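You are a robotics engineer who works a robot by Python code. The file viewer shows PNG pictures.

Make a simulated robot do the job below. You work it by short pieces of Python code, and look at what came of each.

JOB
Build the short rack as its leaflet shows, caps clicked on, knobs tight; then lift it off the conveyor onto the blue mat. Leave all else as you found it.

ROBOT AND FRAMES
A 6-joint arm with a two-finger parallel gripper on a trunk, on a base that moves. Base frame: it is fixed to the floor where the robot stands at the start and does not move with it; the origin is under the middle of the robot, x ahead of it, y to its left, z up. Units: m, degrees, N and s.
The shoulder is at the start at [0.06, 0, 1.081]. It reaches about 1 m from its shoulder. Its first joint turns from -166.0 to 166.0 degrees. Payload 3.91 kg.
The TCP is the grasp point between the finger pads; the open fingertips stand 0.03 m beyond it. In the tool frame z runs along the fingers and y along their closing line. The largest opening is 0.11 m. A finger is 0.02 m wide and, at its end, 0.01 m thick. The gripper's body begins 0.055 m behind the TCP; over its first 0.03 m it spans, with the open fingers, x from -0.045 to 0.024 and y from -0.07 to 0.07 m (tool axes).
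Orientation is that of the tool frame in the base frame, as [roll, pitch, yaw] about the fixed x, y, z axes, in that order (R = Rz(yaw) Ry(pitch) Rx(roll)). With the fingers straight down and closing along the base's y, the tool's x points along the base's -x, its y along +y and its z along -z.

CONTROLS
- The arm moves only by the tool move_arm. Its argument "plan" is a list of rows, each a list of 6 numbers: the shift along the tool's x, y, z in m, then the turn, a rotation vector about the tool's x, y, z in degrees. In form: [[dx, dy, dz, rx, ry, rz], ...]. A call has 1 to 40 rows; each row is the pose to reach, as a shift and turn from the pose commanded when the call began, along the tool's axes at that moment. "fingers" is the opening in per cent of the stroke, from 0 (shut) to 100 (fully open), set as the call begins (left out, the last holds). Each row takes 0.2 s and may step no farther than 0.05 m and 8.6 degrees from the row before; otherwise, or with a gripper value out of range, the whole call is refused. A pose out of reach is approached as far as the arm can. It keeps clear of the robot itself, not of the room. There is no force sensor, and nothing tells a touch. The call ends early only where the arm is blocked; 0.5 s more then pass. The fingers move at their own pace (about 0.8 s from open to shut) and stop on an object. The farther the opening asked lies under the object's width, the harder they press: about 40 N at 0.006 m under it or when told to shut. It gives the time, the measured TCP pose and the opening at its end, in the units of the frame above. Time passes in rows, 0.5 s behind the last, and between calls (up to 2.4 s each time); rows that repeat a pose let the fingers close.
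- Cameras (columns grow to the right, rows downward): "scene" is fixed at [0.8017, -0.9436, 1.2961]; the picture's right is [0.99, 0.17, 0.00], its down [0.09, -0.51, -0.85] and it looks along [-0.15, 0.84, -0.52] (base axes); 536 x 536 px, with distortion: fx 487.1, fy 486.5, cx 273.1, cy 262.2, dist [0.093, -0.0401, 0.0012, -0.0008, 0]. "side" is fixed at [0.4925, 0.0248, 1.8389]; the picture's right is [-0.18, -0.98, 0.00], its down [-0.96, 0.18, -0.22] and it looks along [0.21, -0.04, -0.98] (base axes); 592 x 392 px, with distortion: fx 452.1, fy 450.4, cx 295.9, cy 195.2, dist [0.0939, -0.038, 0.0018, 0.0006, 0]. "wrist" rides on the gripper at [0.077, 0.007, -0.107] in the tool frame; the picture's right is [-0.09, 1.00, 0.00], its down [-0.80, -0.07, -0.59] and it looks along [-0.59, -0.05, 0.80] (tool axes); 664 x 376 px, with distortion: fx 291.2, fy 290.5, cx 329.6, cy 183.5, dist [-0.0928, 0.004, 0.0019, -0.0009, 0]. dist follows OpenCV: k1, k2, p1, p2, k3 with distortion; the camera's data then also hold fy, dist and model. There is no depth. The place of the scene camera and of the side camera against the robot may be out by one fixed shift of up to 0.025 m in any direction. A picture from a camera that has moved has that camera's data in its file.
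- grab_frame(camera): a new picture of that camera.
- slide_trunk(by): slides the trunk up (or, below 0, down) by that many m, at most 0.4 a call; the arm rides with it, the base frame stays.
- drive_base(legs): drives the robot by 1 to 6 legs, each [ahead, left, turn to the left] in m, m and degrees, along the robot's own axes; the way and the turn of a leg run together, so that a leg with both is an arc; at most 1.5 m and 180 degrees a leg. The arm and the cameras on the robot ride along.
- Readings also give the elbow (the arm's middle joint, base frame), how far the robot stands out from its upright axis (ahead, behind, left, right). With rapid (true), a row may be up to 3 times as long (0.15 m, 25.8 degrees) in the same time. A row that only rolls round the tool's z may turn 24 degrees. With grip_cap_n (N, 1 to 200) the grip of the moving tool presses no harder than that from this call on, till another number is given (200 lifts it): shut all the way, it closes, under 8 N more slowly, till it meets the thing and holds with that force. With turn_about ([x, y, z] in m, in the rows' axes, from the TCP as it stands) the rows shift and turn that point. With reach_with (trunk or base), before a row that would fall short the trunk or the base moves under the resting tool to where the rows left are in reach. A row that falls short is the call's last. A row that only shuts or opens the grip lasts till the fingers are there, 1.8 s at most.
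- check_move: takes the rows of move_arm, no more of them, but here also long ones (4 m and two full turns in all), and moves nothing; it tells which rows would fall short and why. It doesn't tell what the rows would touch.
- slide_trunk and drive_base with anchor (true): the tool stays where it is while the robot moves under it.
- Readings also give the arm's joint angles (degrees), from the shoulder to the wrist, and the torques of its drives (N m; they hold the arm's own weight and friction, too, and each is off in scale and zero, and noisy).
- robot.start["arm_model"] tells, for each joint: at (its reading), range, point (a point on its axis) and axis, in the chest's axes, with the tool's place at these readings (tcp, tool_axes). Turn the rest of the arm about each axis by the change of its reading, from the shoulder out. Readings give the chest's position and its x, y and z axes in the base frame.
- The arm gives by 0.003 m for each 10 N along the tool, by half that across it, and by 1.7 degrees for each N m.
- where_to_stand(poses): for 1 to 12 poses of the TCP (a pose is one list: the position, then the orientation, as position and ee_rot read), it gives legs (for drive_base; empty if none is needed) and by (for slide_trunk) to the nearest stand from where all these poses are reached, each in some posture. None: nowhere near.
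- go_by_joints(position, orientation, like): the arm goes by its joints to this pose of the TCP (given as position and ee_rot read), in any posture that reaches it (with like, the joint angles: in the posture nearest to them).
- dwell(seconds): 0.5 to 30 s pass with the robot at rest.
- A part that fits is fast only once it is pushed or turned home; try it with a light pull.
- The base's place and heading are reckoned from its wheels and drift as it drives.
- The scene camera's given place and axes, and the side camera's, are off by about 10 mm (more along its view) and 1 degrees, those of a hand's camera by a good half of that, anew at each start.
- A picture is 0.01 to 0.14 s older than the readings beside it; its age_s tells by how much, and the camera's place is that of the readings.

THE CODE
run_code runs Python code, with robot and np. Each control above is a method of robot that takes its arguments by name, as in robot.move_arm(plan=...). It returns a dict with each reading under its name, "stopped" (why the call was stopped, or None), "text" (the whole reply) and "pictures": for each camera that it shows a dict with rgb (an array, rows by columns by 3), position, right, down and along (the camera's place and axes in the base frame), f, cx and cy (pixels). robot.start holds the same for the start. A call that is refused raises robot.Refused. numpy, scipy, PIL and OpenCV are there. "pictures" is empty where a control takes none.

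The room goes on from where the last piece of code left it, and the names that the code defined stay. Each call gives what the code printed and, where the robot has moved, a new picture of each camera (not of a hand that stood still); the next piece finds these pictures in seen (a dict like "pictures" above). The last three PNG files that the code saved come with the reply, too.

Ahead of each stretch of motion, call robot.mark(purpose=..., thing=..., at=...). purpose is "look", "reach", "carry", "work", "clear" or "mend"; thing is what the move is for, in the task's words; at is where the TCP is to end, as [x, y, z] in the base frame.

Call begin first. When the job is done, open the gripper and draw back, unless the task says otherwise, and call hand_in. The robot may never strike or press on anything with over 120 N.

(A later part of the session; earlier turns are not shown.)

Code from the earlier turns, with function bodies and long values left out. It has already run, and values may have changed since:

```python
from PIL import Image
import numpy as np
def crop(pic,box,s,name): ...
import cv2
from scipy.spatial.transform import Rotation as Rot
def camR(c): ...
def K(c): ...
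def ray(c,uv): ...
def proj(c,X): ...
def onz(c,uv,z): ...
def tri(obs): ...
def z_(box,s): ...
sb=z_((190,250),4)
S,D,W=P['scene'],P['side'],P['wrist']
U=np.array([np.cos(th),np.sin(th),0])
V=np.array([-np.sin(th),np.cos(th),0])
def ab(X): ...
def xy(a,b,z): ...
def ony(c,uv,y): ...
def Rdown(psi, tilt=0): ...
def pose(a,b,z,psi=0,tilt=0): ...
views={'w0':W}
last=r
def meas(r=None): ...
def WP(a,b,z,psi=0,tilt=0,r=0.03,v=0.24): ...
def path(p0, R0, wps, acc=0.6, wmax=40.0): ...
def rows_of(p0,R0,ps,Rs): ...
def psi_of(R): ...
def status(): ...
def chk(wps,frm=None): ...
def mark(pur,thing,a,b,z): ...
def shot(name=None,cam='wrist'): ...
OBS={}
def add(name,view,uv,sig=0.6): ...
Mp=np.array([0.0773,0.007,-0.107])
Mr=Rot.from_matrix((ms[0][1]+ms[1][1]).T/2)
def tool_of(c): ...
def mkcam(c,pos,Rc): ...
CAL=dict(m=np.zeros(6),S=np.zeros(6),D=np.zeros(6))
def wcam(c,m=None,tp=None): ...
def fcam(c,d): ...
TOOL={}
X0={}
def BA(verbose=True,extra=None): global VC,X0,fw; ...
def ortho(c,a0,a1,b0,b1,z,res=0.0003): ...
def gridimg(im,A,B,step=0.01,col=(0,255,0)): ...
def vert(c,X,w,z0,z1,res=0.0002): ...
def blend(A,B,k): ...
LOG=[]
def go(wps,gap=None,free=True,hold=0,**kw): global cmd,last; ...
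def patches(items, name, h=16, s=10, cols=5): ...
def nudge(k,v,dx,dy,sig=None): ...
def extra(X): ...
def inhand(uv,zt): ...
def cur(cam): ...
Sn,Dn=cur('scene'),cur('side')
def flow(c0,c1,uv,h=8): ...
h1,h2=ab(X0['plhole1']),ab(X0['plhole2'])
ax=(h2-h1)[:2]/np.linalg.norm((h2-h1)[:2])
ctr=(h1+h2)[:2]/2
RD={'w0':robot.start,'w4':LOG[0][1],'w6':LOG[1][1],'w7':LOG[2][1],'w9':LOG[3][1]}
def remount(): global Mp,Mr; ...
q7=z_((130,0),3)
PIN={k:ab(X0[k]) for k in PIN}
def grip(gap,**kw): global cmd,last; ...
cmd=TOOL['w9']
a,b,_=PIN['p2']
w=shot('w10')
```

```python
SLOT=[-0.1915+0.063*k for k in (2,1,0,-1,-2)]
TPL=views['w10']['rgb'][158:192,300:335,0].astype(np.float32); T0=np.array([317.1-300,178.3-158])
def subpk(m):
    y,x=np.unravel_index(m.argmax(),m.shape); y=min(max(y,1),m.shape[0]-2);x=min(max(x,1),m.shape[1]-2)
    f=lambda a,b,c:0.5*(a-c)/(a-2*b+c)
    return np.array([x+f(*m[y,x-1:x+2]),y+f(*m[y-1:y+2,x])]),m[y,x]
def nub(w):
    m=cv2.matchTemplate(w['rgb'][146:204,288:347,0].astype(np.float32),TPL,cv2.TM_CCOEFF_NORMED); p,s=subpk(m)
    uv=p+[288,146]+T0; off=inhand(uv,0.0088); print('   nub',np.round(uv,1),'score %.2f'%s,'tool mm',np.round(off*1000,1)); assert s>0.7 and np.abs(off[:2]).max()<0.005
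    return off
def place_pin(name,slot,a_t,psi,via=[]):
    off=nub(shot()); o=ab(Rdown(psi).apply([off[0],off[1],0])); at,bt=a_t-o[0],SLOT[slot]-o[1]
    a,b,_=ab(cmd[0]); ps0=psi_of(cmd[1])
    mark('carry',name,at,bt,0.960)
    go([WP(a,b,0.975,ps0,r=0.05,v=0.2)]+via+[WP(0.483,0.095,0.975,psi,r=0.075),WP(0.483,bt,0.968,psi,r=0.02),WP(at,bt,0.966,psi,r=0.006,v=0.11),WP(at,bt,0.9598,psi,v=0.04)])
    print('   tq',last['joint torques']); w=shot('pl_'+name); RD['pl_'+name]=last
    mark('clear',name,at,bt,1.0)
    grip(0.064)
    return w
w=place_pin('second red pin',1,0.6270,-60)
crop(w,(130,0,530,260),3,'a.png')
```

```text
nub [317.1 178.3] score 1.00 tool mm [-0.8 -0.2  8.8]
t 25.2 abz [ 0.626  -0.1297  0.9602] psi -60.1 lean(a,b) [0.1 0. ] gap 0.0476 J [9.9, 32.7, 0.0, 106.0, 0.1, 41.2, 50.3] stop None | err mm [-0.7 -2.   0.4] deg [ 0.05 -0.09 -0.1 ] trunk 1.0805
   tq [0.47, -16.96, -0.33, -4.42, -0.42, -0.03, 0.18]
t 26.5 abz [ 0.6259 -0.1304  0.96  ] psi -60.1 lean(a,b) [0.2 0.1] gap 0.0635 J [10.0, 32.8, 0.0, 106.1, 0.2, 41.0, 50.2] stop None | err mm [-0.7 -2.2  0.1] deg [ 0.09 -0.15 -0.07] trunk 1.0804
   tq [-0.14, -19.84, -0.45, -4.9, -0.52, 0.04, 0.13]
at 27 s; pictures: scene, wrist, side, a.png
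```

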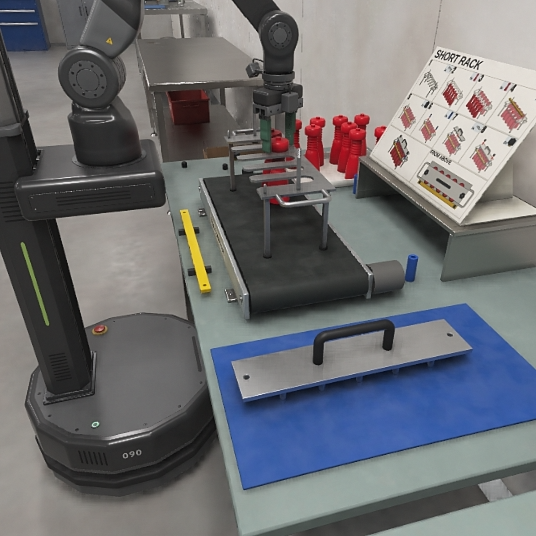

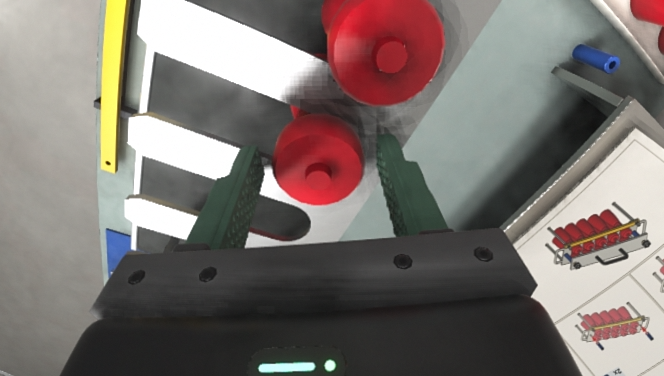

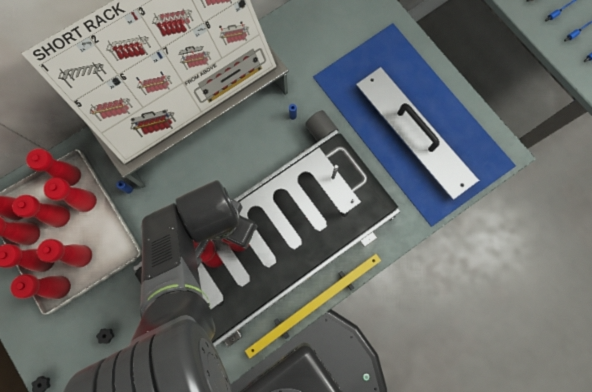

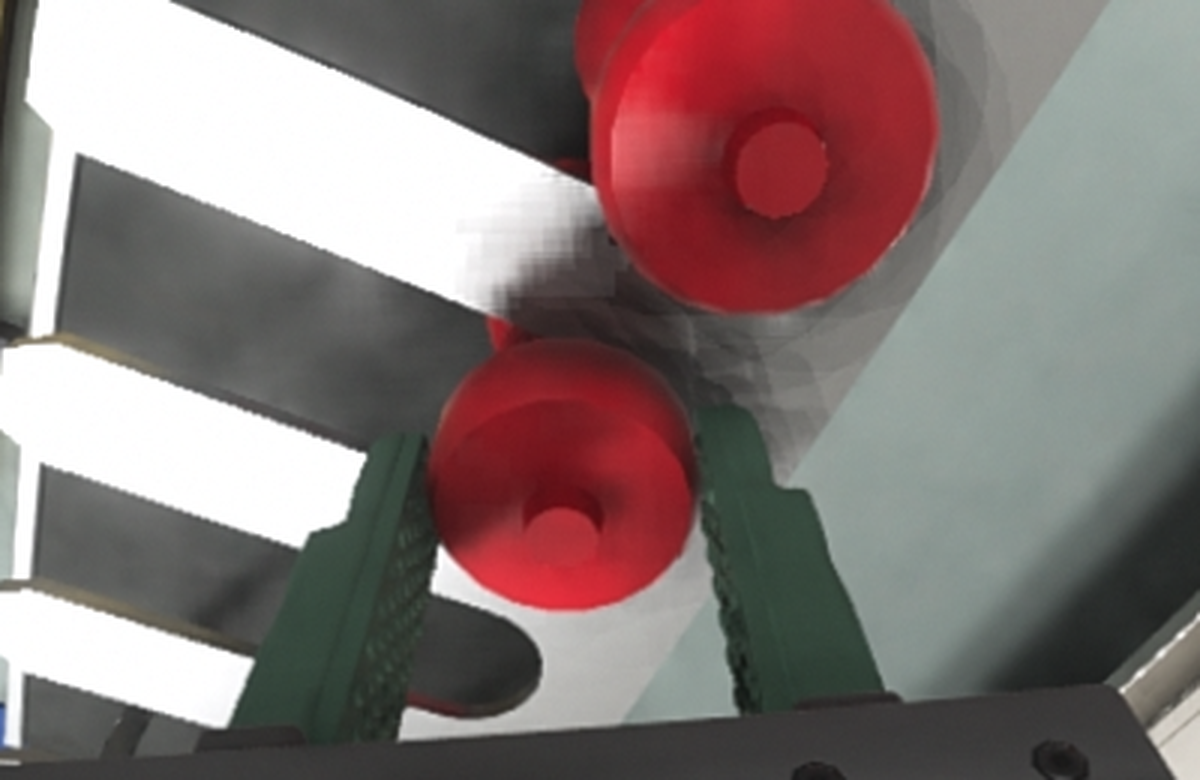

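```python
PK=np.diag([0.001**2]*3+[np.radians(0.12)**2]*3)
def skew(v): return np.array([[0,-v[2],v[1]],[v[2],0,-v[0]],[-v[1],v[0],0]])
def kf_upd(T,sp=0.0008,sr=0.12):
    global cmd,PK
    e=np.r_[T[0]-cmd[0],(T[1]*cmd[1].inv()).as_rotvec()]; Kk=PK@np.linalg.inv(PK+np.diag([sp**2]*3+[np.radians(sr)**2]*3))
    d=Kk@e; PK=(np.eye(6)-Kk)@PK; cmd=(cmd[0]+d[:3],Rot.from_rotvec(d[3:])*cmd[1])
def kf_move(new):
    global cmd,PK
    F=np.eye(6);F[:3,3:]=-skew(new[0]-cmd[0]); d=np.linalg.norm(new[0]-cmd[0])
    PK=F@PK@F.T+np.diag([(0.0001+0.0006*d)**2]*3+[np.radians(0.02)**2]*3); cmd=new
def kf_reset():
    global cmd,PK
    cmd=meas(); PK=np.diag([0.0008**2]*3+[np.radians(0.12)**2]*3)
def send(ps,Rs,gap=None,free=True,**kw):
    global last
    rows=rows_of(*cmd,ps,Rs); assert len(rows)<=40,len(rows)
    if gap is not None: kw['fingers']=float(np.clip(gap/0.11*100,0,100))
    last=robot.move_arm(plan=rows,**kw); kf_move((np.array(ps[-1]),Rs[-1])); status(); print('   tq',last['joint torques']); LOG.append((cmd,last))
    if last['stopped']: kf_reset(); raise RuntimeError('stopped: '+str(last['stopped']))
    if free: kf_upd(meas())
    return last
def go(wps,gap=None,free=True,hold=0,**kw):
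    ps,Rs=path(*cmd,wps); ps=list(ps)+[ps[-1]]*hold; Rs=list(Rs)+[Rs[-1]]*hold
    return send(ps,Rs,gap,free,**kw)
def grip(gap,free=True,**kw): return send([cmd[0]],[cmd[1]],gap,free,**kw)
def shot(name=None,free=True):
    pic=robot.grab_frame(camera='wrist')['pictures']['wrist']
    global _lastshot
    if free and not np.allclose(pic['position'],globals().get('_lastshot',0)): kf_upd(tool_of(pic),0.001,0.15)
    _lastshot=pic['position']
    if name: views[name]=pic; TOOL[name]=cmd if free else blend(tool_of(pic),meas(),0.6)
    return pic
kf_upd(meas(LOG[-1][1])); kf_upd(meas()); kf_upd(tool_of(views['pl_second red pin']),0.001,0.15); shot('w11'); print(ab(cmd[0]),psi_of(cmd[1]))
def fetch_pin(name,key,psi,via=None):
    a0,b0,_=ab(cmd[0]); ps0=psi_of(cmd[1]); a,b,_=PIN[key]
    mark('reach',name,a,b,0.883)
    via=via or [WP(0.70,0.0 if b0>-0.1 else -0.04,1.0,psi,r=0.07)]
    go([WP(a0,b0,1.0,ps0,r=0.012,v=0.15)]+via+[WP(a,b,0.945,psi,r=0.03),WP(a,b,0.883,psi,v=0.13)])
    nub(shot('pk_'+key))
    grip(0.043)
def place_pin(name,slot,a_t,psi,via=[]):
    off=nub(shot()); o=ab(Rdown(psi).apply([off[0],off[1],0])); at,bt=a_t-o[0],SLOT[slot]-o[1]
    a,b,_=ab(cmd[0]); ps0=psi_of(cmd[1])
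    mark('carry',name,at,bt,0.960)
    go([WP(a,b,0.975,ps0,r=0.05,v=0.2)]+via+[WP(0.483,0.095,0.975,psi,r=0.075),WP(0.483,bt,0.968,psi,r=0.02),WP(at,bt,0.966,psi,r=0.006,v=0.11),WP(at,bt,0.9598,psi,v=0.04)])
    w=shot('pl_'+name)
    mark('clear',name,at,bt,1.0)
    grip(0.064)
    return w
fetch_pin('third red pin','p5',-60)
w=place_pin('third red pin',2,0.6272,-60)
```

```text
[ 0.626  -0.1293  0.9598] -60.078100477769134
t 30.3 abz [0.8293 0.2043 0.8838] psi -60.1 lean(a,b) [0.1 0. ] gap 0.0635 J [-25.4, 59.5, 0.0, 66.7, 0.0, 53.6, 85.7] stop None | err mm [0.9 3.1 0.8] deg [ 0.05 -0.09 -0.1 ] trunk 1.0802
   tq [0.25, -31.77, -0.35, -7.0, -0.61, 0.08, 0.06]
   nub [317.3 182.4] score 0.93 tool mm [-3.3 -0.4  8.8]
t 31.8 abz [0.8293 0.2044 0.8839] psi -60.1 lean(a,b) [-0.1 -0.2] gap 0.0478 J [-25.4, 59.5, 0.0, 66.6, -0.1, 53.9, 85.8] stop None | err mm [1.  1.6 0.4] deg [-0.23  0.16 -0.11] trunk 1.0802
   tq [-0.37, -31.94, -0.49, -6.87, -0.63, 0.19, 0.1]
   nub [318.  182.2] score 0.98 tool mm [-3.2  0.   8.8]
t 36.7 abz [ 0.6251 -0.1909  0.9611] psi -60.1 lean(a,b) [-0.1 -0. ] gap 0.0478 J [18.3, 34.6, 0.0, 102.1, 0.0, 43.2, 42.0] stop None | err mm [-0.4 -2.2  1.3] deg [-0.05  0.09 -0.1 ] trunk 1.0807
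   tq [-0.43, -19.43, -0.57, -5.08, -0.6, -0.06, 0.15]
t 38.1 abz [ 0.6256 -0.1911  0.9592] psi -60.1 lean(a,b) [-0.1 -0. ] gap 0.0634 J [18.2, 34.7, 0.0, 102.2, 0.0, 43.0, 42.1] stop None | err mm [ 0.2 -1.5 -1.2] deg [-0.04  0.06 -0.09] trunk 1.0806
   tq [-0.38, -19.79, -0.53, -4.97, -0.59, -0.01, 0.16]
at 38 s; pictures: scene, wrist, side
```

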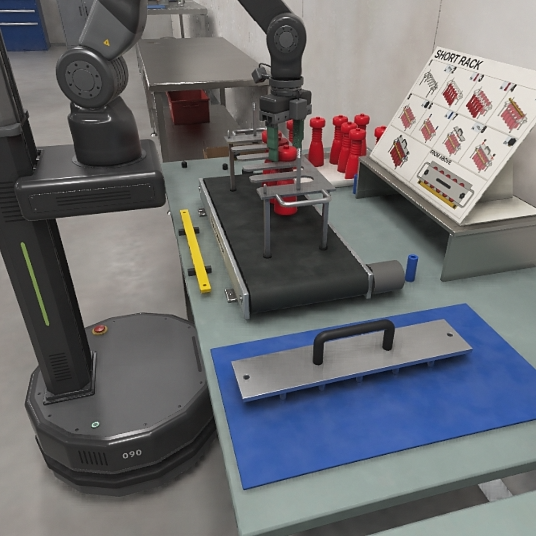

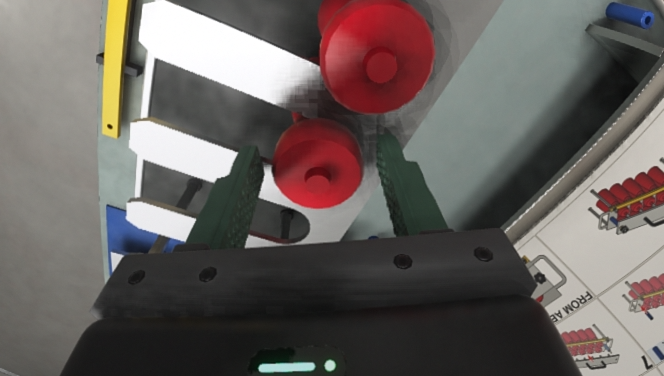

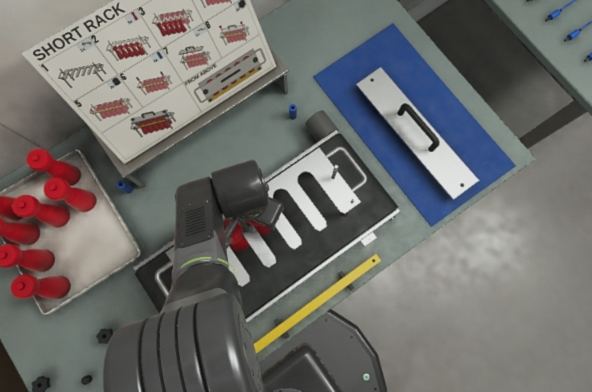

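```python
for c,l in LOG:
    p,R=meas(l); ca=np.array(l['chest axes']); print(l['clock'],ab(c[0]),np.round(ab(p-c[0])*1000,1),l['robot x, y, heading'],l['chest position'],np.round(np.degrees(np.arctan2(ca[0,1],ca[0,0])),2),l['joint angles'][0],l['joint torques'][0])
Image.fromarray(np.hstack([gridimg(*ortho(wcam(views[v],tp=TOOL.get(v)),0.50,0.69,-0.30,-0.08,0.9234,0.00025)) for v in ('w11','pl_third red pin')])).save('a.png')
```

```text
8.0 [0.788 0.125 0.88 ] [ 1.1  0.8 -0.9] [0.173, 0.0828, 25.2] [0.1755, 0.0824, 1.081] 25.28 -19.8 -0.21
12.0 [ 0.495 -0.065  0.966] [-1.1  0.4 -1.2] [0.173, 0.0828, 25.2] [0.1757, 0.0817, 1.0804] 25.28 0.1 -0.7
14.0 [ 0.628  -0.0649  0.9565] [ 0.9 -0.4 -0.2] [0.1729, 0.0828, 25.2] [0.1753, 0.0816, 1.0805] 25.28 0.1 0.35
18.5 [0.8642 0.122  0.88  ] [ 2.7  0.4 -0.2] [0.173, 0.0828, 25.2] [0.1755, 0.0836, 1.0794] 25.28 -17.0 0.28
19.1 [0.8651 0.1216 0.883 ] [ 1.  -0.   0.8] [0.173, 0.0828, 25.2] [0.1754, 0.0835, 1.0794] 25.28 -17.0 -0.37
25.2 [ 0.6267 -0.1277  0.9598] [-0.7 -2.   0.4] [0.173, 0.0828, 25.2] [0.1741, 0.0814, 1.0805] 25.28 9.9 0.47
30.3 [0.8283 0.2012 0.883 ] [0.9 3.1 0.8] [0.173, 0.0828, 25.2] [0.1745, 0.0826, 1.0802] 25.28 -25.4 0.25
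31.8 [0.8284 0.2028 0.8835] [1.  1.6 0.4] [0.173, 0.0828, 25.2] [0.1745, 0.0826, 1.0802] 25.28 -25.4 -0.37
36.7 [ 0.6256 -0.1887  0.9598] [-0.4 -2.2  1.3] [0.173, 0.0828, 25.2] [0.1754, 0.0808, 1.0807] 25.28 18.3 -0.43
38.1 [ 0.6254 -0.1896  0.9604] [ 0.2 -1.5 -1.2] [0.173, 0.0828, 25.2] [0.1754, 0.0808, 1.0806] 25.28 18.2 -0.38
at 38 s; pictures: a.png
```

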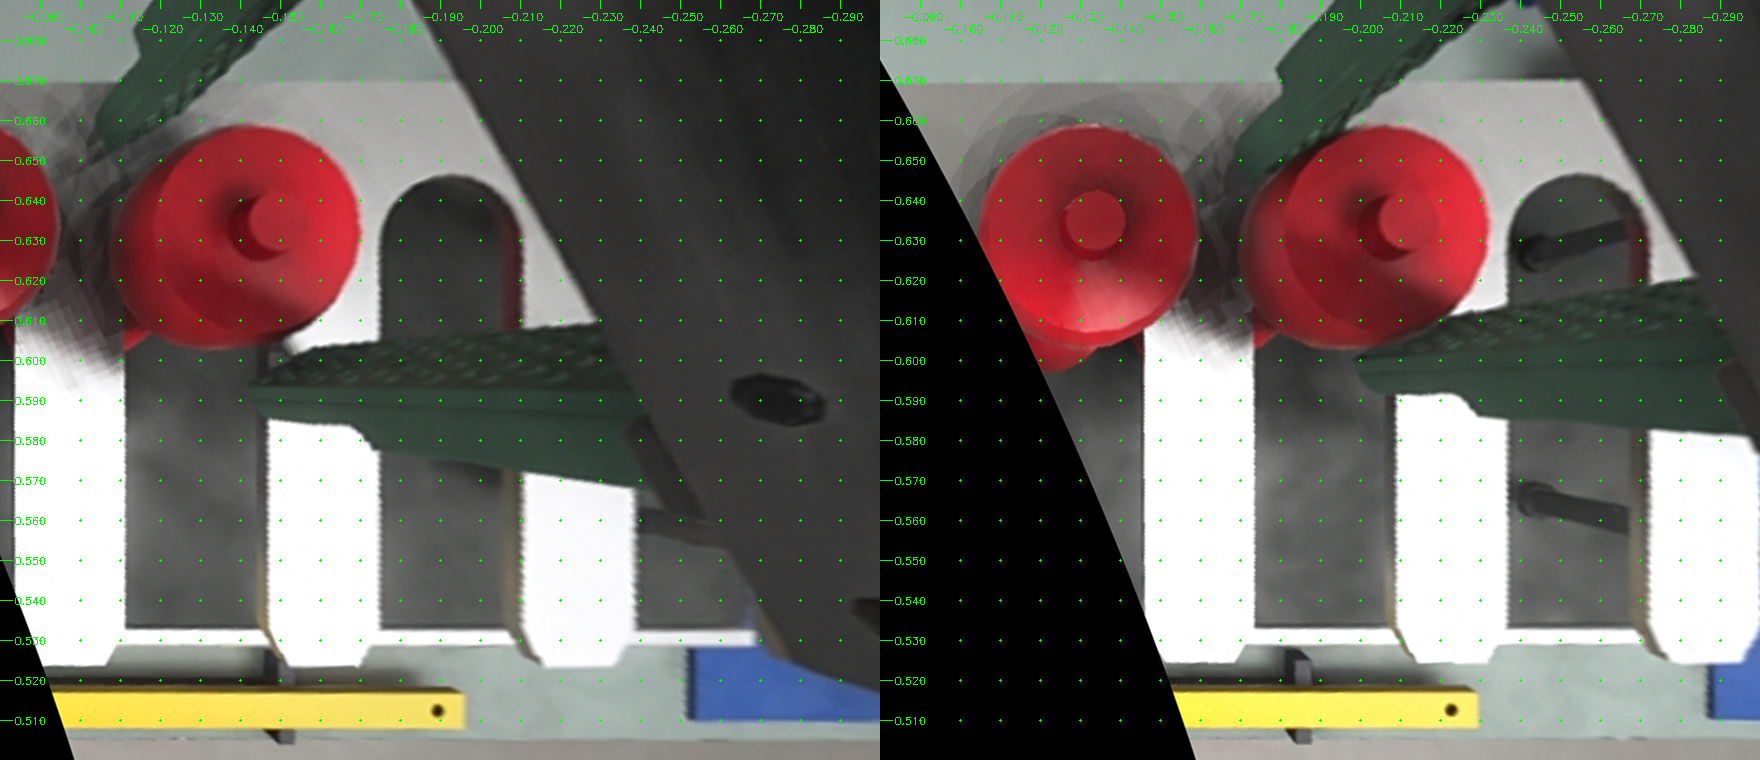

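```python
def unflex(p0,p):
    d=p-p0; return p-0.003*(d@U)*U-0.0075*(d@V)*V
def send(ps,Rs,gap=None,free=True,**kw):
    global last
    rows=rows_of(*cmd,[unflex(cmd[0],p) for p in ps],Rs); assert len(rows)<=40,len(rows)
    if gap is not None: kw['fingers']=float(np.clip(gap/0.11*100,0,100))
    last=robot.move_arm(plan=rows,**kw); kf_move((np.array(ps[-1]),Rs[-1])); status(); print('   tq',last['joint torques']); LOG.append((cmd,last))
    if last['stopped']: kf_reset(); raise RuntimeError('stopped: '+str(last['stopped']))
    if free: kf_upd(meas())
    return last
kf_upd(meas(),0.0006)
fetch_pin('fourth red pin','p7',-60)
w=place_pin('fourth red pin',3,0.6272,-60)
fetch_pin('fifth red pin','p3',-60)
w=place_pin('fifth red pin',4,0.6272,-60)
```

```text
t 42.4 abz [0.7926 0.2739 0.8819] psi -60.1 lean(a,b) [-0.1 -0.2] gap 0.0634 J [-32.8, 59.1, 0.0, 67.9, -0.1, 53.0, 93.2] stop None | err mm [-0.7 -3.5 -1.1] deg [-0.19  0.12 -0.1 ] trunk 1.08
   tq [-0.11, -32.33, -0.55, -6.33, -0.64, -0.01, 0.13]
   nub [326.  174.3] score 0.94 tool mm [1.1 4.4 8.8]
t 43.8 abz [0.7926 0.2743 0.882 ] psi -60.1 lean(a,b) [-0.2 -0.2] gap 0.047 J [-32.9, 59.2, 0.0, 67.7, -0.1, 53.3, 93.2] stop None | err mm [-0.4 -1.6 -0.3] deg [-0.19  0.19 -0.08] trunk 1.08
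   tq [0.07, -31.51, -0.66, -6.77, -0.6, 0.12, 0.09]
   nub [316.3 175.4] score 0.97 tool mm [ 1.  -0.4  8.8]
t 49.2 abz [ 0.6283 -0.256   0.9606] psi -60.1 lean(a,b) [-0.2 -0.1] gap 0.047 J [25.9, 37.8, 0.0, 96.1, -0.3, 46.1, 34.6] stop None | err mm [ 0.3 -0.8  0.8] deg [-0.1   0.17 -0.1 ] trunk 1.0819
   tq [-1.41, -21.87, -0.59, -5.77, 0.09, -0.22, 0.19]
t 50.5 abz [ 0.6292 -0.2525  0.9602] psi -60.1 lean(a,b) [-0.1  0.3] gap 0.064 J [26.0, 37.8, 0.0, 96.1, 0.4, 46.3, 34.0] stop None | err mm [1.2 3.  0. ] deg [ 0.34  0.03 -0.09] trunk 1.0819
   tq [-0.24, -22.78, -0.33, -5.57, -0.63, 0.0, 0.19]
t 54.8 abz [0.9394 0.1268 0.884 ] psi -60.1 lean(a,b) [ 0.2 -0.1] gap 0.064 J [-15.6, 69.0, 0.0, 44.8, -0.1, 66.0, 75.9] stop None | err mm [-0.5 -0.1  1. ] deg [-0.12 -0.19 -0.1 ] trunk 1.0809
   tq [0.24, -35.56, -0.23, -8.39, -0.72, 0.14, 0.06]
   nub [322.2 178.6] score 0.95 tool mm [-1.2  2.3  8.8]
t 56.4 abz [0.9377 0.1274 0.8835] psi -60.0 lean(a,b) [-0. -0.] gap 0.0478 J [-15.7, 69.0, 0.0, 44.7, -0.1, 66.3, 75.9] stop None | err mm [-1.9  0.4 -0.2] deg [0.   0.04 0.  ] trunk 1.0809
   tq [0.07, -36.34, -0.56, -8.06, -0.74, 0.06, 0.19]
   nub [317.3 179. ] score 0.99 tool mm [-1.2 -0.1  8.8]
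t 62.4 abz [ 0.6291 -0.316   0.9616] psi -60.0 lean(a,b) [-0.3 -0.4] gap 0.0478 J [32.3, 41.0, 0.0, 89.5, -0.7, 49.6, 28.5] stop None | err mm [2.4 0.4 1.8] deg [-0.42  0.33 -0.  ] trunk 1.0813
   tq [-0.92, -19.88, -0.26, -5.5, -0.03, -0.44, 0.12]
t 64.0 abz [ 0.6297 -0.3152  0.959 ] psi -59.8 lean(a,b) [-0.   0.2] gap 0.0636 J [32.4, 41.2, 0.0, 89.4, 0.1, 49.5, 27.6] stop None | err mm [ 2.2  0.9 -2.1] deg [ 0.31 -0.06  0.19] trunk 1.0805
   tq [-0.3, -24.63, -0.4, -5.78, -0.7, -0.04, 0.16]
at 64 s; pictures: scene, wrist, side
```

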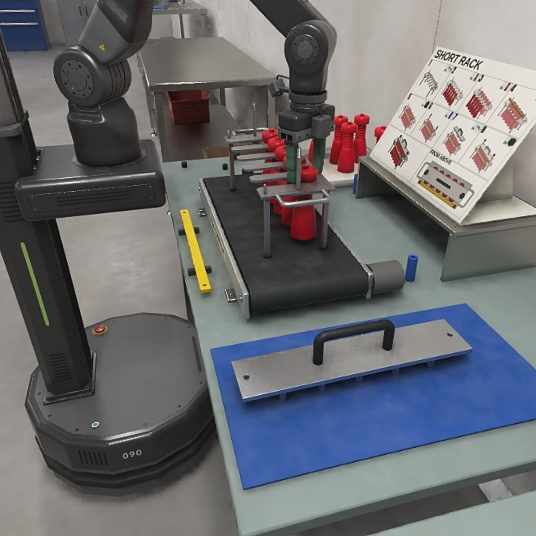

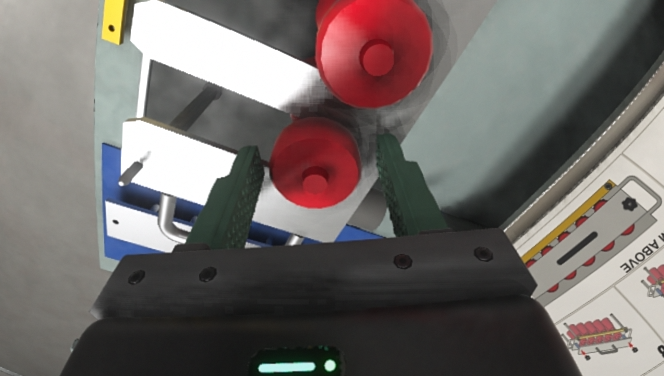

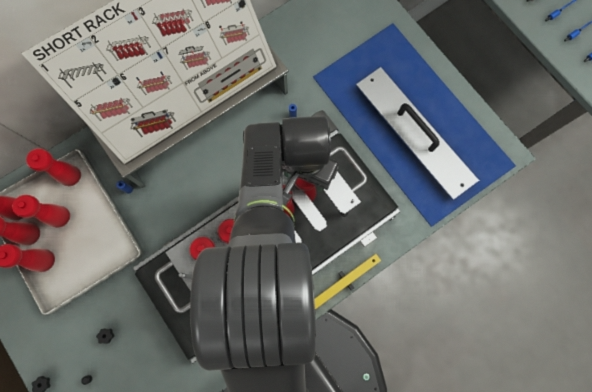

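```python
def unflex(p0,p):
    d=p-p0; return p-0.0037*(d@V)*V
def kf_move(new):
    global cmd,PK
    F=np.eye(6);F[:3,3:]=-skew(new[0]-cmd[0]); d=np.linalg.norm(new[0]-cmd[0])
    PK=F@PK@F.T+np.diag([(0.0001+0.003*d)**2]*3+[np.radians(0.03)**2]*3); cmd=new
PK=PK+np.diag([0.002**2]*3+[np.radians(0.1)**2]*3); kf_upd(meas()); shot('w12')
def find_nub(w,X,zr=None):
    # match the nub in a top view of the plane of the pin tops
    c=wcam(w,tp=cmd); A=ab(X)
    im,As,Bs=ortho(c,A[0]-0.03,A[0]+0.03,A[1]-0.03,A[1]+0.03,0.8744,0.0002)
    return im,As,Bs
def nub_pre(w,key):
    # warp the template view to this view through the nub's plane, then match
    X=xy(PIN[key][0],PIN[key][1],0.8744); c=wcam(w,tp=cmd)
    c0=wcam(views['w10'],tp=(np.zeros(3),Rot.identity())); N0=onz(c0,(317.1,178.3),0.0088)
    g=np.arange(-0.009,0.009,0.00025); GX,GY=np.meshgrid(g,g); L=np.stack([GX.ravel(),GY.ravel(),0*GX.ravel()],1)
    uv=proj(c0,N0+L).astype(np.float32); t=cv2.remap(views['w10']['rgb'][:,:,0],uv[:,0].reshape(GX.shape),uv[:,1].reshape(GX.shape),cv2.INTER_CUBIC).astype(np.float32)
    g2=np.arange(-0.017,0.017,0.00025); GX,GY=np.meshgrid(g2,g2); L=np.stack([GX.ravel(),GY.ravel(),0*GX.ravel()],1)
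    uv=proj(c,X+cmd[1].apply(L)).astype(np.float32); im=cv2.remap(w['rgb'][:,:,0],uv[:,0].reshape(GX.shape),uv[:,1].reshape(GX.shape),cv2.INTER_CUBIC).astype(np.float32)
    p,s=subpk(cv2.matchTemplate(im,t,cv2.TM_CCOEFF_NORMED)); d=p*0.00025-0.008
    o=ab(cmd[1].apply([d[0],d[1],0])); print('   pin seen off by mm',np.round(o*1000,1),'score %.2f'%s); assert s>0.7
    return PIN[key][0]+o[0],PIN[key][1]+o[1]
def fetch_pin(name,key,psi,via=None):
    a0,b0,_=ab(cmd[0]); ps0=psi_of(cmd[1]); a,b,_=PIN[key]
    mark('reach',name,a,b,0.883)
    via=via or [WP(0.71,-0.04,1.0,(psi+ps0)/2,r=0.07)]
    go([WP(a0,b0,1.0,ps0,r=0.012,v=0.15)]+via+[WP(a,b,0.945,psi,r=0.025),WP(a,b,0.912,psi,v=0.13)])
    a,b=nub_pre(shot('pk_'+key),key)
    go([WP(a,b,0.900,psi,r=0.005,v=0.1),WP(a,b,0.883,psi,v=0.1)])
    grip(0.043)
def place_pin(name,slot,a_t,psi,via=[],gap=0.064):
    off=nub(shot()); o=ab(Rdown(psi).apply([off[0],off[1],0])); at,bt=a_t-o[0],SLOT[slot]-o[1]
    a,b,_=ab(cmd[0]); ps0=psi_of(cmd[1])
    mark('carry',name,at,bt,0.960)
    go([WP(a,b,0.975,ps0,r=0.05,v=0.2)]+via+[WP(0.483,0.095,0.975,psi,r=0.075),WP(0.483,bt,0.968,psi,r=0.015),WP(0.498,bt,0.968,psi,v=0.1)])
    shot('mo_'+name)
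    go([WP(0.512,bt,0.967,psi,r=0.005,v=0.1),WP(at,bt,0.966,psi,r=0.006,v=0.1),WP(at,bt,0.9598,psi,v=0.04)],free=False)
    w=shot('pl_'+name,free=False)
    mark('clear',name,at,bt,1.0)
    grip(gap)
    return w
fetch_pin('sixth red pin','p8',0)
```

```text
t 68.8 abz [0.8697 0.2752 0.9134] psi -0.2 lean(a,b) [0.  0.1] gap 0.0636 J [-29.3, 63.9, 0.0, 50.6, 0.1, 65.3, 29.6] stop None | err mm [-0.2 -1.3  1.4] deg [ 0.1 -0.  -0.2] trunk 1.0807
   tq [-0.11, -34.5, -0.78, -7.55, -0.76, 0.06, 0.07]
   pin seen off by mm [1.7 2.2 0. ] score -0.32
Traceback (most recent call last):
  File "code28", line 44, in <module>
    fetch_pin('sixth red pin','p8',0)
    ~~~~~~~~~^^^^^^^^^^^^^^^^^^^^^^^^
  File "code28", line 30, in fetch_pin
    a,b=nub_pre(shot('pk_'+key),key)
        ~~~~~~~^^^^^^^^^^^^^^^^^^^^^
  File "code28", line 23, in nub_pre
    o=ab(cmd[1].apply([d[0],d[1],0])); print('   pin seen off by mm',np.round(o*1000,1),'score %.2f'%s); assert s>0.7
                                                                                                                ^^^^^
AssertionError
at 69 s; pictures: scene, wrist, side
```

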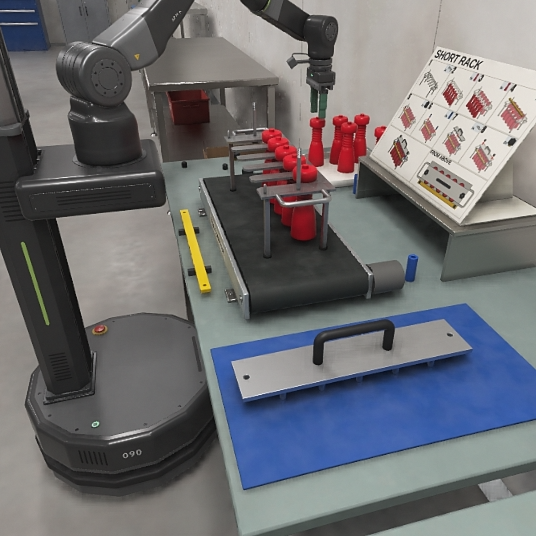

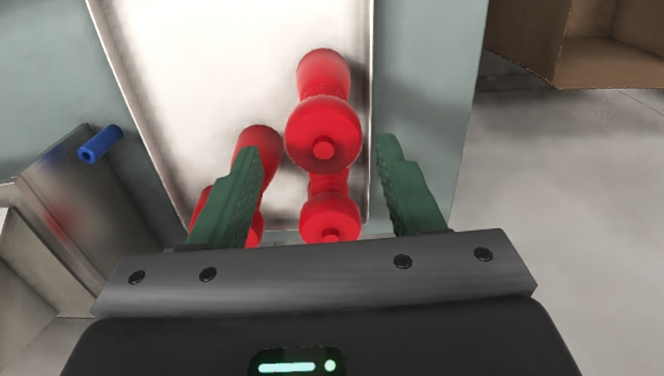

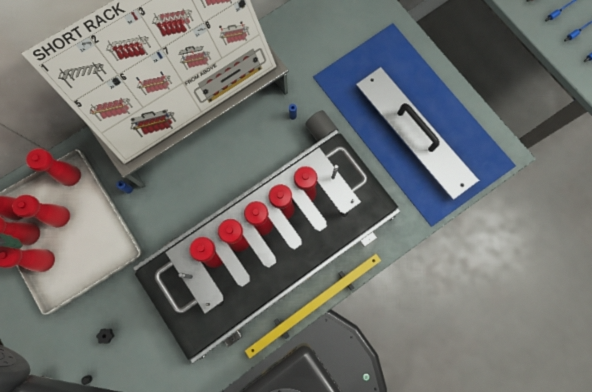

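```python
w=views['pk_p8']; c=wcam(w,tp=cmd); X=xy(*PIN['p8'][:2],0.8744); uv=proj(c,X)[0]; print(uv)
patches([('p8',w,uv),('w10',views['w10'],(317.1,178.3))],'a.png',h=24,s=8,cols=2)
Dn=cur('side'); Sn=cur('scene')
for k in ('rackc3','rackc4','rackc1'): print(k,flow(D,Dn,OBS[k]['D'][0]))
Image.fromarray(gridimg(*ortho(Dn,0.51,0.68,-0.40,0.02,0.9498))).save('b.png')
```

```text
[319.5535 147.0649]
rackc3 [ 0.0644 -0.0064]
rackc4 [ 0.0011 -0.0196]
rackc1 [0.0244 0.0199]
at 69 s; pictures: a.png, b.png
```

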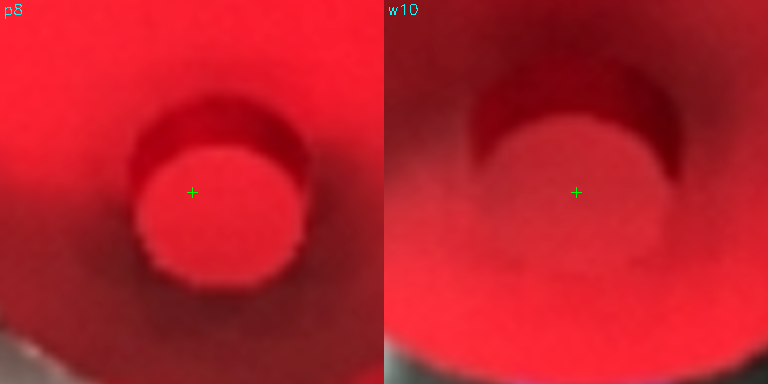

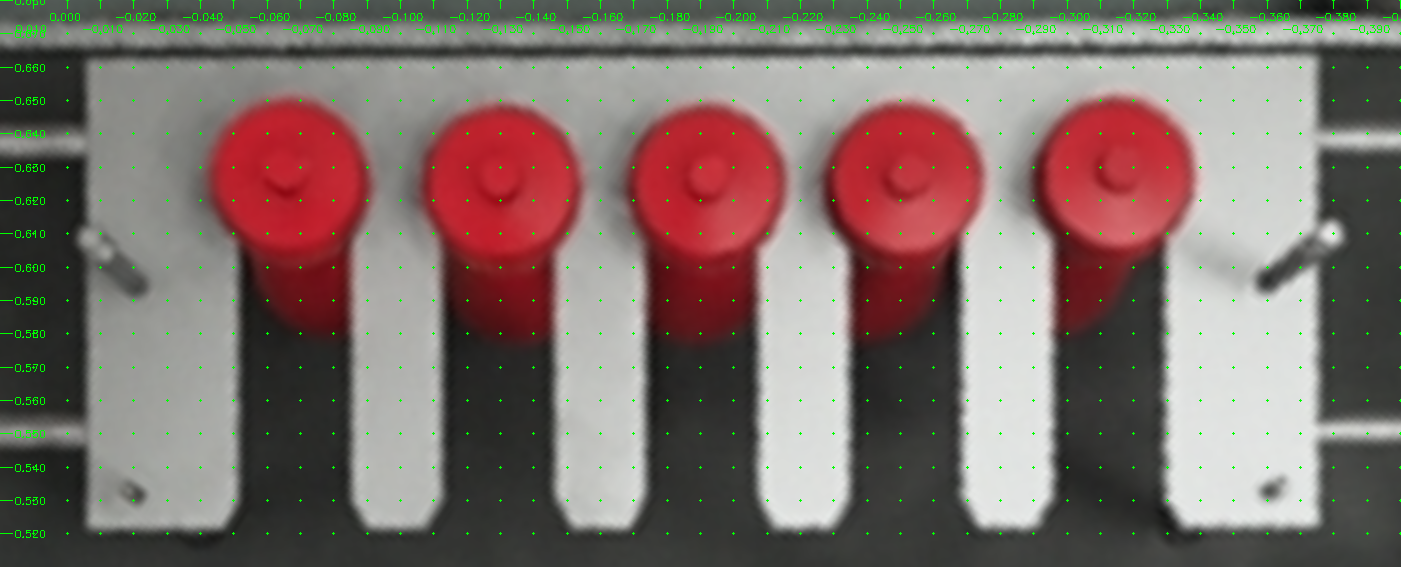

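```python
def hp(x,s): x=np.log(x.astype(np.float32)+10); return x-cv2.GaussianBlur(x,(0,0),s)
def plane_img(c,img,X,R,h):
    g=np.arange(-h,h,0.00025); GX,GY=np.meshgrid(g,g); L=np.stack([GX.ravel(),GY.ravel(),0*GX.ravel()],1)
    uv=proj(c,X+R.apply(L)).astype(np.float32); return hp(cv2.remap(img[:,:,0].copy(),uv[:,0].reshape(GX.shape),uv[:,1].reshape(GX.shape),cv2.INTER_CUBIC),4)
c0=wcam(views['w10'],tp=(np.zeros(3),Rot.identity())); NT=plane_img(c0,views['w10']['rgb'],onz(c0,(317.1,178.3),0.0088),Rot.identity(),0.009)
def nub_pre(w,key):
    X=xy(PIN[key][0],PIN[key][1],0.8744)
    p,s=subpk(cv2.matchTemplate(plane_img(wcam(w,tp=cmd),w['rgb'],X,cmd[1],0.017),NT,cv2.TM_CCOEFF_NORMED)); d=p*0.00025-0.008
    o=ab(cmd[1].apply([d[0],d[1],0])); print('   pin seen off by mm',np.round(o*1000,1),'score %.2f'%s); assert s>0.4
    return PIN[key][0]+o[0],PIN[key][1]+o[1]
def nub(w):
    c=wcam(w,tp=(np.zeros(3),Rot.identity()))
    p,s=subpk(cv2.matchTemplate(plane_img(c,w['rgb'],np.array([0,0,0.0088]),Rot.identity(),0.017),NT,cv2.TM_CCOEFF_NORMED)); d=p*0.00025-0.008
    print('   nub in tool mm',np.round(d*1000,1),'score %.2f'%s); assert s>0.4 and np.abs(d).max()<0.005
    return d
for v in ('w10','pl_third red pin','pl_fourth red pin','pl_fifth red pin'): nub(views[v])
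a,b=nub_pre(w,'p8')
mark('reach','sixth red pin',a,b,0.883)
go([WP(a,b,0.900,0,r=0.005,v=0.1),WP(a,b,0.883,0,v=0.1)])
grip(0.043)
w=place_pin('sixth red pin',0,0.5715,0,gap=0.060)
crop(w,(130,0,530,260),3,'a.png')
```

```text
nub in tool mm [-0.8 -0.2] score 0.97
   nub in tool mm [-3.1  0. ] score 0.80
   nub in tool mm [ 1.4 -0.4] score 0.74
   nub in tool mm [-1.2 -0.2] score 0.79
   pin seen off by mm [2.1 1.9 0. ] score 0.36
Traceback (most recent call last):
  File "code30", line 18, in <module>
    a,b=nub_pre(w,'p8')
        ~~~~~~~^^^^^^^^
  File "code30", line 10, in nub_pre
    o=ab(cmd[1].apply([d[0],d[1],0])); print('   pin seen off by mm',np.round(o*1000,1),'score %.2f'%s); assert s>0.4
                                                                                                                ^^^^^
AssertionError
at 69 s; pictures: none, as the robot has not moved
```

```python
c=wcam(w,tp=cmd); Xn=onz(c,(323.1,150.0),0.8744); print(ab(Xn)-PIN['p8'])
NTS=[NT,plane_img(c,w['rgb'],Xn,cmd[1],0.009)]
def best(im): return max((subpk(cv2.matchTemplate(im,t,cv2.TM_CCOEFF_NORMED)) for t in NTS),key=lambda r:r[1])
def nub_pre(w,key):
    X=xy(PIN[key][0],PIN[key][1],0.8744)
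    p,s=best(plane_img(wcam(w,tp=cmd),w['rgb'],X,cmd[1],0.017)); d=p*0.00025-0.008
    o=ab(cmd[1].apply([d[0],d[1],0])); print('   pin seen off by mm',np.round(o*1000,1),'score %.2f'%s); assert s>0.3 and np.abs(d).max()<0.007
    return PIN[key][0]+o[0],PIN[key][1]+o[1]
def nub(w):
    c=wcam(w,tp=(np.zeros(3),Rot.identity()))
    p,s=best(plane_img(c,w['rgb'],np.array([0,0,0.0088]),Rot.identity(),0.017)); d=p*0.00025-0.008
    print('   nub in tool mm',np.round(d*1000,1),'score %.2f'%s); assert s>0.3 and np.abs(d).max()<0.005
    return d
a,b=nub_pre(w,'p8')
mark('reach','sixth red pin',a,b,0.883)
go([WP(a,b,0.900,0,r=0.005,v=0.1),WP(a,b,0.883,0,v=0.1)])
grip(0.043)
w=place_pin('sixth red pin',0,0.5715,0,gap=0.060)
crop(w,(130,0,530,260),3,'a.png')
```

```text
[ 0.0021  0.0018 -0.    ]
   pin seen off by mm [2.1 1.8 0. ] score 0.96
t 69.7 abz [0.8706 0.2766 0.8812] psi -0.2 lean(a,b) [0.  0.1] gap 0.0636 J [-29.4, 66.8, 0.0, 50.3, 0.1, 62.8, 29.7] stop None | err mm [-1.4 -1.7 -1.8] deg [ 0.1 -0.  -0.2] trunk 1.0807
   tq [0.29, -35.77, -0.53, -7.61, -0.77, -0.05, 0.06]
t 71.2 abz [0.8711 0.2765 0.8817] psi 0.2 lean(a,b) [ 0.2 -0.3] gap 0.0477 J [-29.5, 66.7, 0.0, 50.4, -0.4, 62.7, 29.8] stop None | err mm [-0.5 -1.2 -0.6] deg [-0.32 -0.2   0.24] trunk 1.0807
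   tq [-0.19, -35.22, -0.52, -8.25, -0.83, 0.18, 0.1]
   nub in tool mm [-1.6 -0.4] score 0.78
t 75.8 abz [ 0.4985 -0.0641  0.9674] psi 0.1 lean(a,b) [0.1 0.1] gap 0.0477 J [-0.1, 19.4, 0.0, 128.2, -0.1, 32.3, 0.3] stop None | err mm [ 0.5  1.  -0.6] deg [ 0.1 -0.1  0.1] trunk 1.0802
   tq [0.27, -10.54, -0.6, -4.26, -0.35, -0.03, 0.13]
t 77.3 abz [ 0.5719 -0.0647  0.96  ] psi 0.1 lean(a,b) [0.1 0.1] gap 0.0477 J [0.1, 26.8, 0.0, 117.4, 0.0, 35.8, 0.0] stop None | err mm [1.9 0.4 0.2] deg [ 0.1 -0.1  0.1] trunk 1.0802
   tq [-0.21, -15.23, -0.63, -4.52, -0.52, 0.04, 0.18]
t 77.8 abz [ 0.5717 -0.0654  0.9612] psi 0.1 lean(a,b) [-0.   0.1] gap 0.0596 J [0.1, 26.7, 0.0, 117.4, 0.0, 36.0, 0.1] stop None | err mm [ 1.7 -0.3  1.4] deg [0.1 0.  0.1] trunk 1.0802
   tq [-0.1, -15.96, -0.39, -4.42, -0.49, 0.13, 0.15]
at 78 s; pictures: scene, wrist, side, a.png
```

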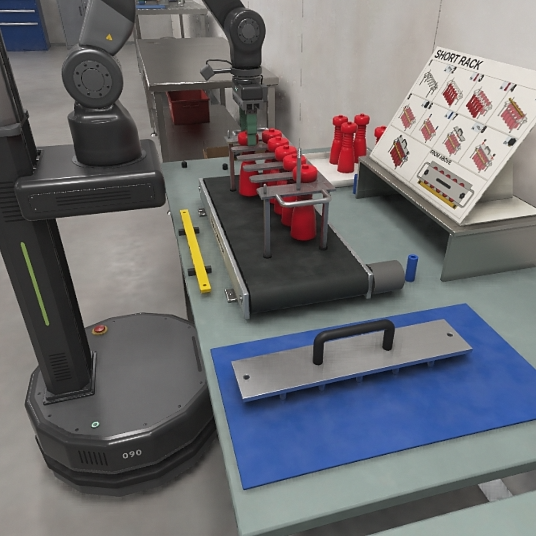

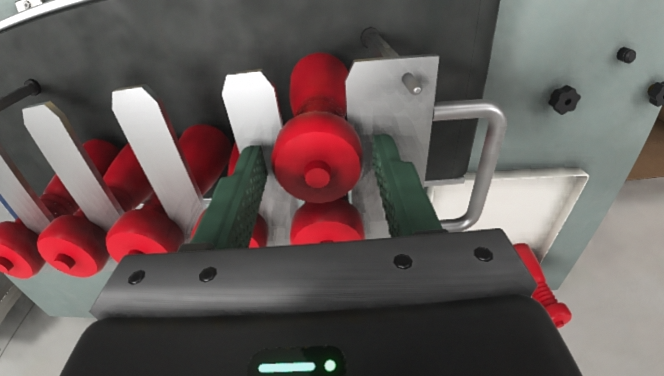

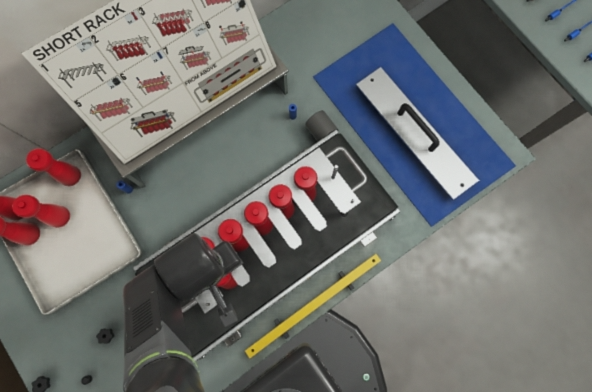

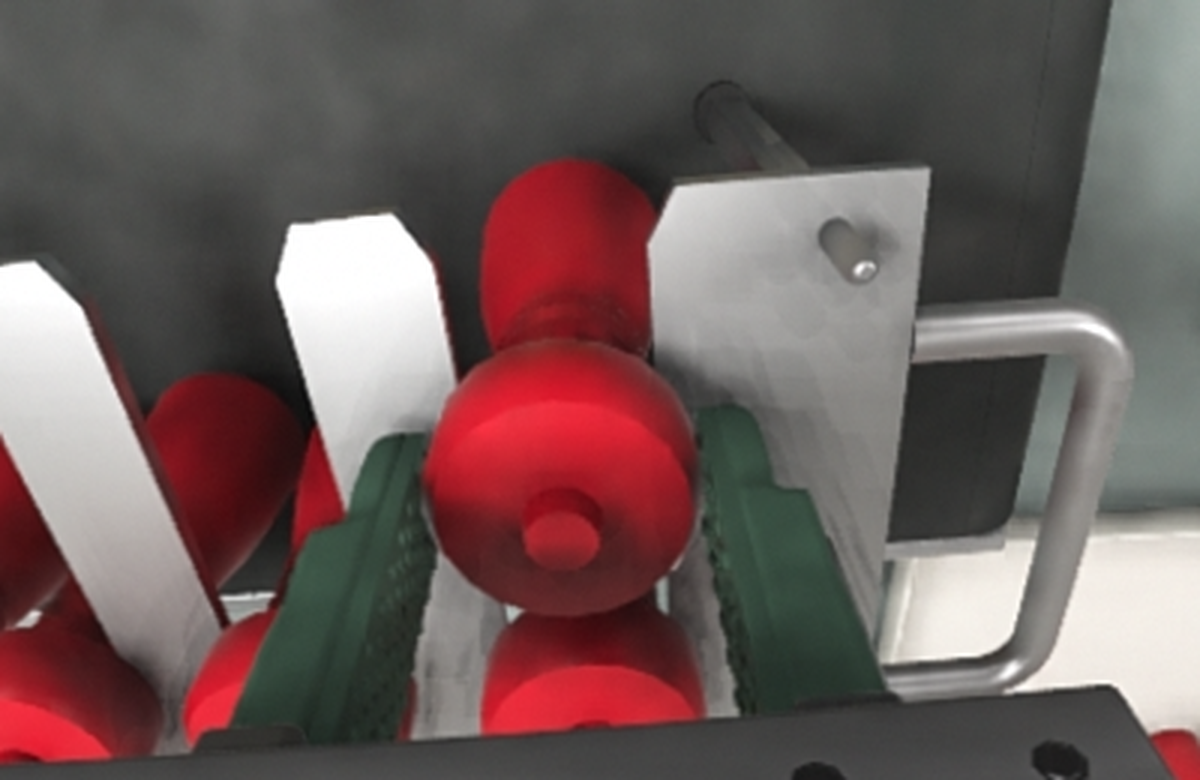

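```python
shot('w13')
def fetch_pin(name,key,psi,via=None,zup=1.0):
    a0,b0,_=ab(cmd[0]); ps0=psi_of(cmd[1]); a,b,_=PIN[key]; a+=0.0015
    mark('reach',name,a,b,0.883)
    via=via or [WP(0.73,-0.06,1.0,(psi+ps0)/2,r=0.07)]
    go([WP(a0,b0,zup,ps0,r=0.012,v=0.15)]+via+[WP(a,b,0.945,psi,r=0.025),WP(a,b,0.912,psi,v=0.13)],gap=0.064)
    a,b=nub_pre(shot('pk_'+key),key)
    go([WP(a,b,0.900,psi,r=0.005,v=0.1),WP(a,b,0.883,psi,v=0.1)])
    grip(0.043)
fetch_pin('seventh red pin','p6',-42,via=[WP(0.68,0.01,1.05,-12,r=0.07)],zup=1.05)
w=place_pin('seventh red pin',1,0.5712,-42)
fetch_pin('eighth red pin','p9',-42)
w=place_pin('eighth red pin',2,0.5712,-42)
```

```text
t 82.1 abz [0.9438 0.1959 0.9137] psi -42.1 lean(a,b) [ 0.1 -0.2] gap 0.0634 J [-20.9, 69.8, 0.0, 37.6, -0.2, 72.4, 63.2] stop None | err mm [-1.  -0.7  1.7] deg [-0.21 -0.08 -0.1 ] trunk 1.081
   tq [0.23, -36.75, -0.45, -8.32, -0.78, 0.09, 0.12]
   pin seen off by mm [0.9 0.3 0. ] score 0.59
t 83.1 abz [0.945  0.1961 0.8821] psi -42.1 lean(a,b) [ 0.1 -0.2] gap 0.0634 J [-20.8, 72.3, 0.0, 37.6, -0.2, 69.9, 63.2] stop None | err mm [ 0.8 -0.7 -0.9] deg [-0.21 -0.08 -0.1 ] trunk 1.081
   tq [-0.26, -38.02, -0.49, -8.09, -0.79, -0.08, 0.18]
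t 84.0 abz [0.9451 0.1964 0.8822] psi -42.1 lean(a,b) [ 0.1 -0.1] gap 0.0472 J [-20.8, 72.3, 0.0, 37.7, 0.0, 69.8, 63.1] stop None | err mm [ 0.5 -0.1 -0.5] deg [-0.02 -0.06 -0.08] trunk 1.081
   tq [-0.44, -37.44, -0.17, -7.95, -0.83, 0.13, 0.2]
   nub in tool mm [0.5 0. ] score 0.66
t 88.3 abz [ 0.4973 -0.1303  0.9672] psi -42.0 lean(a,b) [0.1 0.1] gap 0.0472 J [14.4, 21.3, 0.0, 124.7, -0.1, 34.0, 27.9] stop None | err mm [-0.7 -1.4 -0.8] deg [ 0.07 -0.07  0.  ] trunk 1.0811
   tq [-0.03, -12.93, -0.68, -4.43, -0.46, 0.04, 0.1]
t 89.6 abz [ 0.5722 -0.1304  0.9601] psi -42.0 lean(a,b) [-0.1  0.1] gap 0.0472 J [11.4, 28.5, 0.0, 114.4, 0.1, 37.2, 30.8] stop None | err mm [ 0.7 -1.5  0.3] deg [0.07 0.07 0.  ] trunk 1.0813
   tq [-0.5, -13.95, -0.54, -4.42, -0.42, -0.28, 0.17]
t 91.0 abz [ 0.573  -0.1298  0.9587] psi -42.0 lean(a,b) [-0. -0.] gap 0.0638 J [11.3, 28.7, 0.0, 114.4, 0.1, 36.8, 30.9] stop None | err mm [ 1.5 -1.  -1.1] deg [-0.  0.  0.] trunk 1.0811
   tq [0.04, -16.03, -0.56, -4.49, -0.55, -0.06, 0.16]
t 95.5 abz [0.9478 0.2736 0.9129] psi -42.0 lean(a,b) [-0. -0.] gap 0.0638 J [-26.2, 74.6, 0.0, 27.4, 0.0, 77.8, 68.5] stop None | err mm [ 0.7 -0.9  0.9] deg [-0.  0.  0.] trunk 1.0805
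   tq [0.17, -38.48, -0.31, -8.56, -0.79, -0.01, 0.08]
   pin seen off by mm [1.2 0.3 0. ] score 0.51
t 96.5 abz [0.9467 0.275  0.882 ] psi -42.0 lean(a,b) [-0. -0.] gap 0.0638 J [-26.4, 76.6, 0.0, 28.2, 0.0, 75.1, 68.6] stop None | err mm [-0.1  0.1 -1. ] deg [-0.  0.  0.] trunk 1.0805
   tq [-0.35, -38.83, -0.36, -8.65, -0.84, 0.01, 0.15]
t 97.5 abz [0.9473 0.2738 0.883 ] psi -42.1 lean(a,b) [-0.1 -0.1] gap 0.0468 J [-26.3, 76.6, 0.0, 28.0, -0.1, 75.4, 68.6] stop None | err mm [ 0.5 -1.1  0.4] deg [-0.15  0.13 -0.1 ] trunk 1.0805
   tq [0.63, -38.27, -0.11, -8.46, -0.82, 0.12, 0.11]
   nub in tool mm [-0.2  0. ] score 0.67
t 102.7 abz [ 0.4994 -0.1916  0.9663] psi -42.1 lean(a,b) [-0.1 -0.1] gap 0.0468 J [25.8, 24.6, 0.0, 119.3, -0.2, 36.1, 16.7] stop None | err mm [ 1.4 -0.3 -1.7] deg [-0.07  0.07 -0.1 ] trunk 1.0809
   tq [-0.19, -13.49, -0.38, -3.98, -0.54, -0.02, 0.1]
t 104.2 abz [ 0.5718 -0.1886  0.9616] psi -42.1 lean(a,b) [-0.1 -0.1] gap 0.0468 J [20.7, 30.5, 0.0, 110.1, -0.2, 39.3, 21.7] stop None | err mm [0.8 2.8 1.8] deg [-0.07  0.07 -0.1 ] trunk 1.0809
   tq [0.28, -16.92, -0.33, -4.87, -0.48, -0.04, 0.17]
t 104.9 abz [ 0.5707 -0.191   0.96  ] psi -42.1 lean(a,b) [-0.1 -0. ] gap 0.064 J [20.7, 30.6, 0.0, 110.2, -0.1, 39.3, 21.6] stop None | err mm [-0.4  0.3  0.2] deg [-0.01  0.14 -0.1 ] trunk 1.0809
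   tq [0.24, -17.94, -0.35, -4.86, -0.53, 0.18, 0.15]
at 105 s; pictures: scene, wrist, side
```

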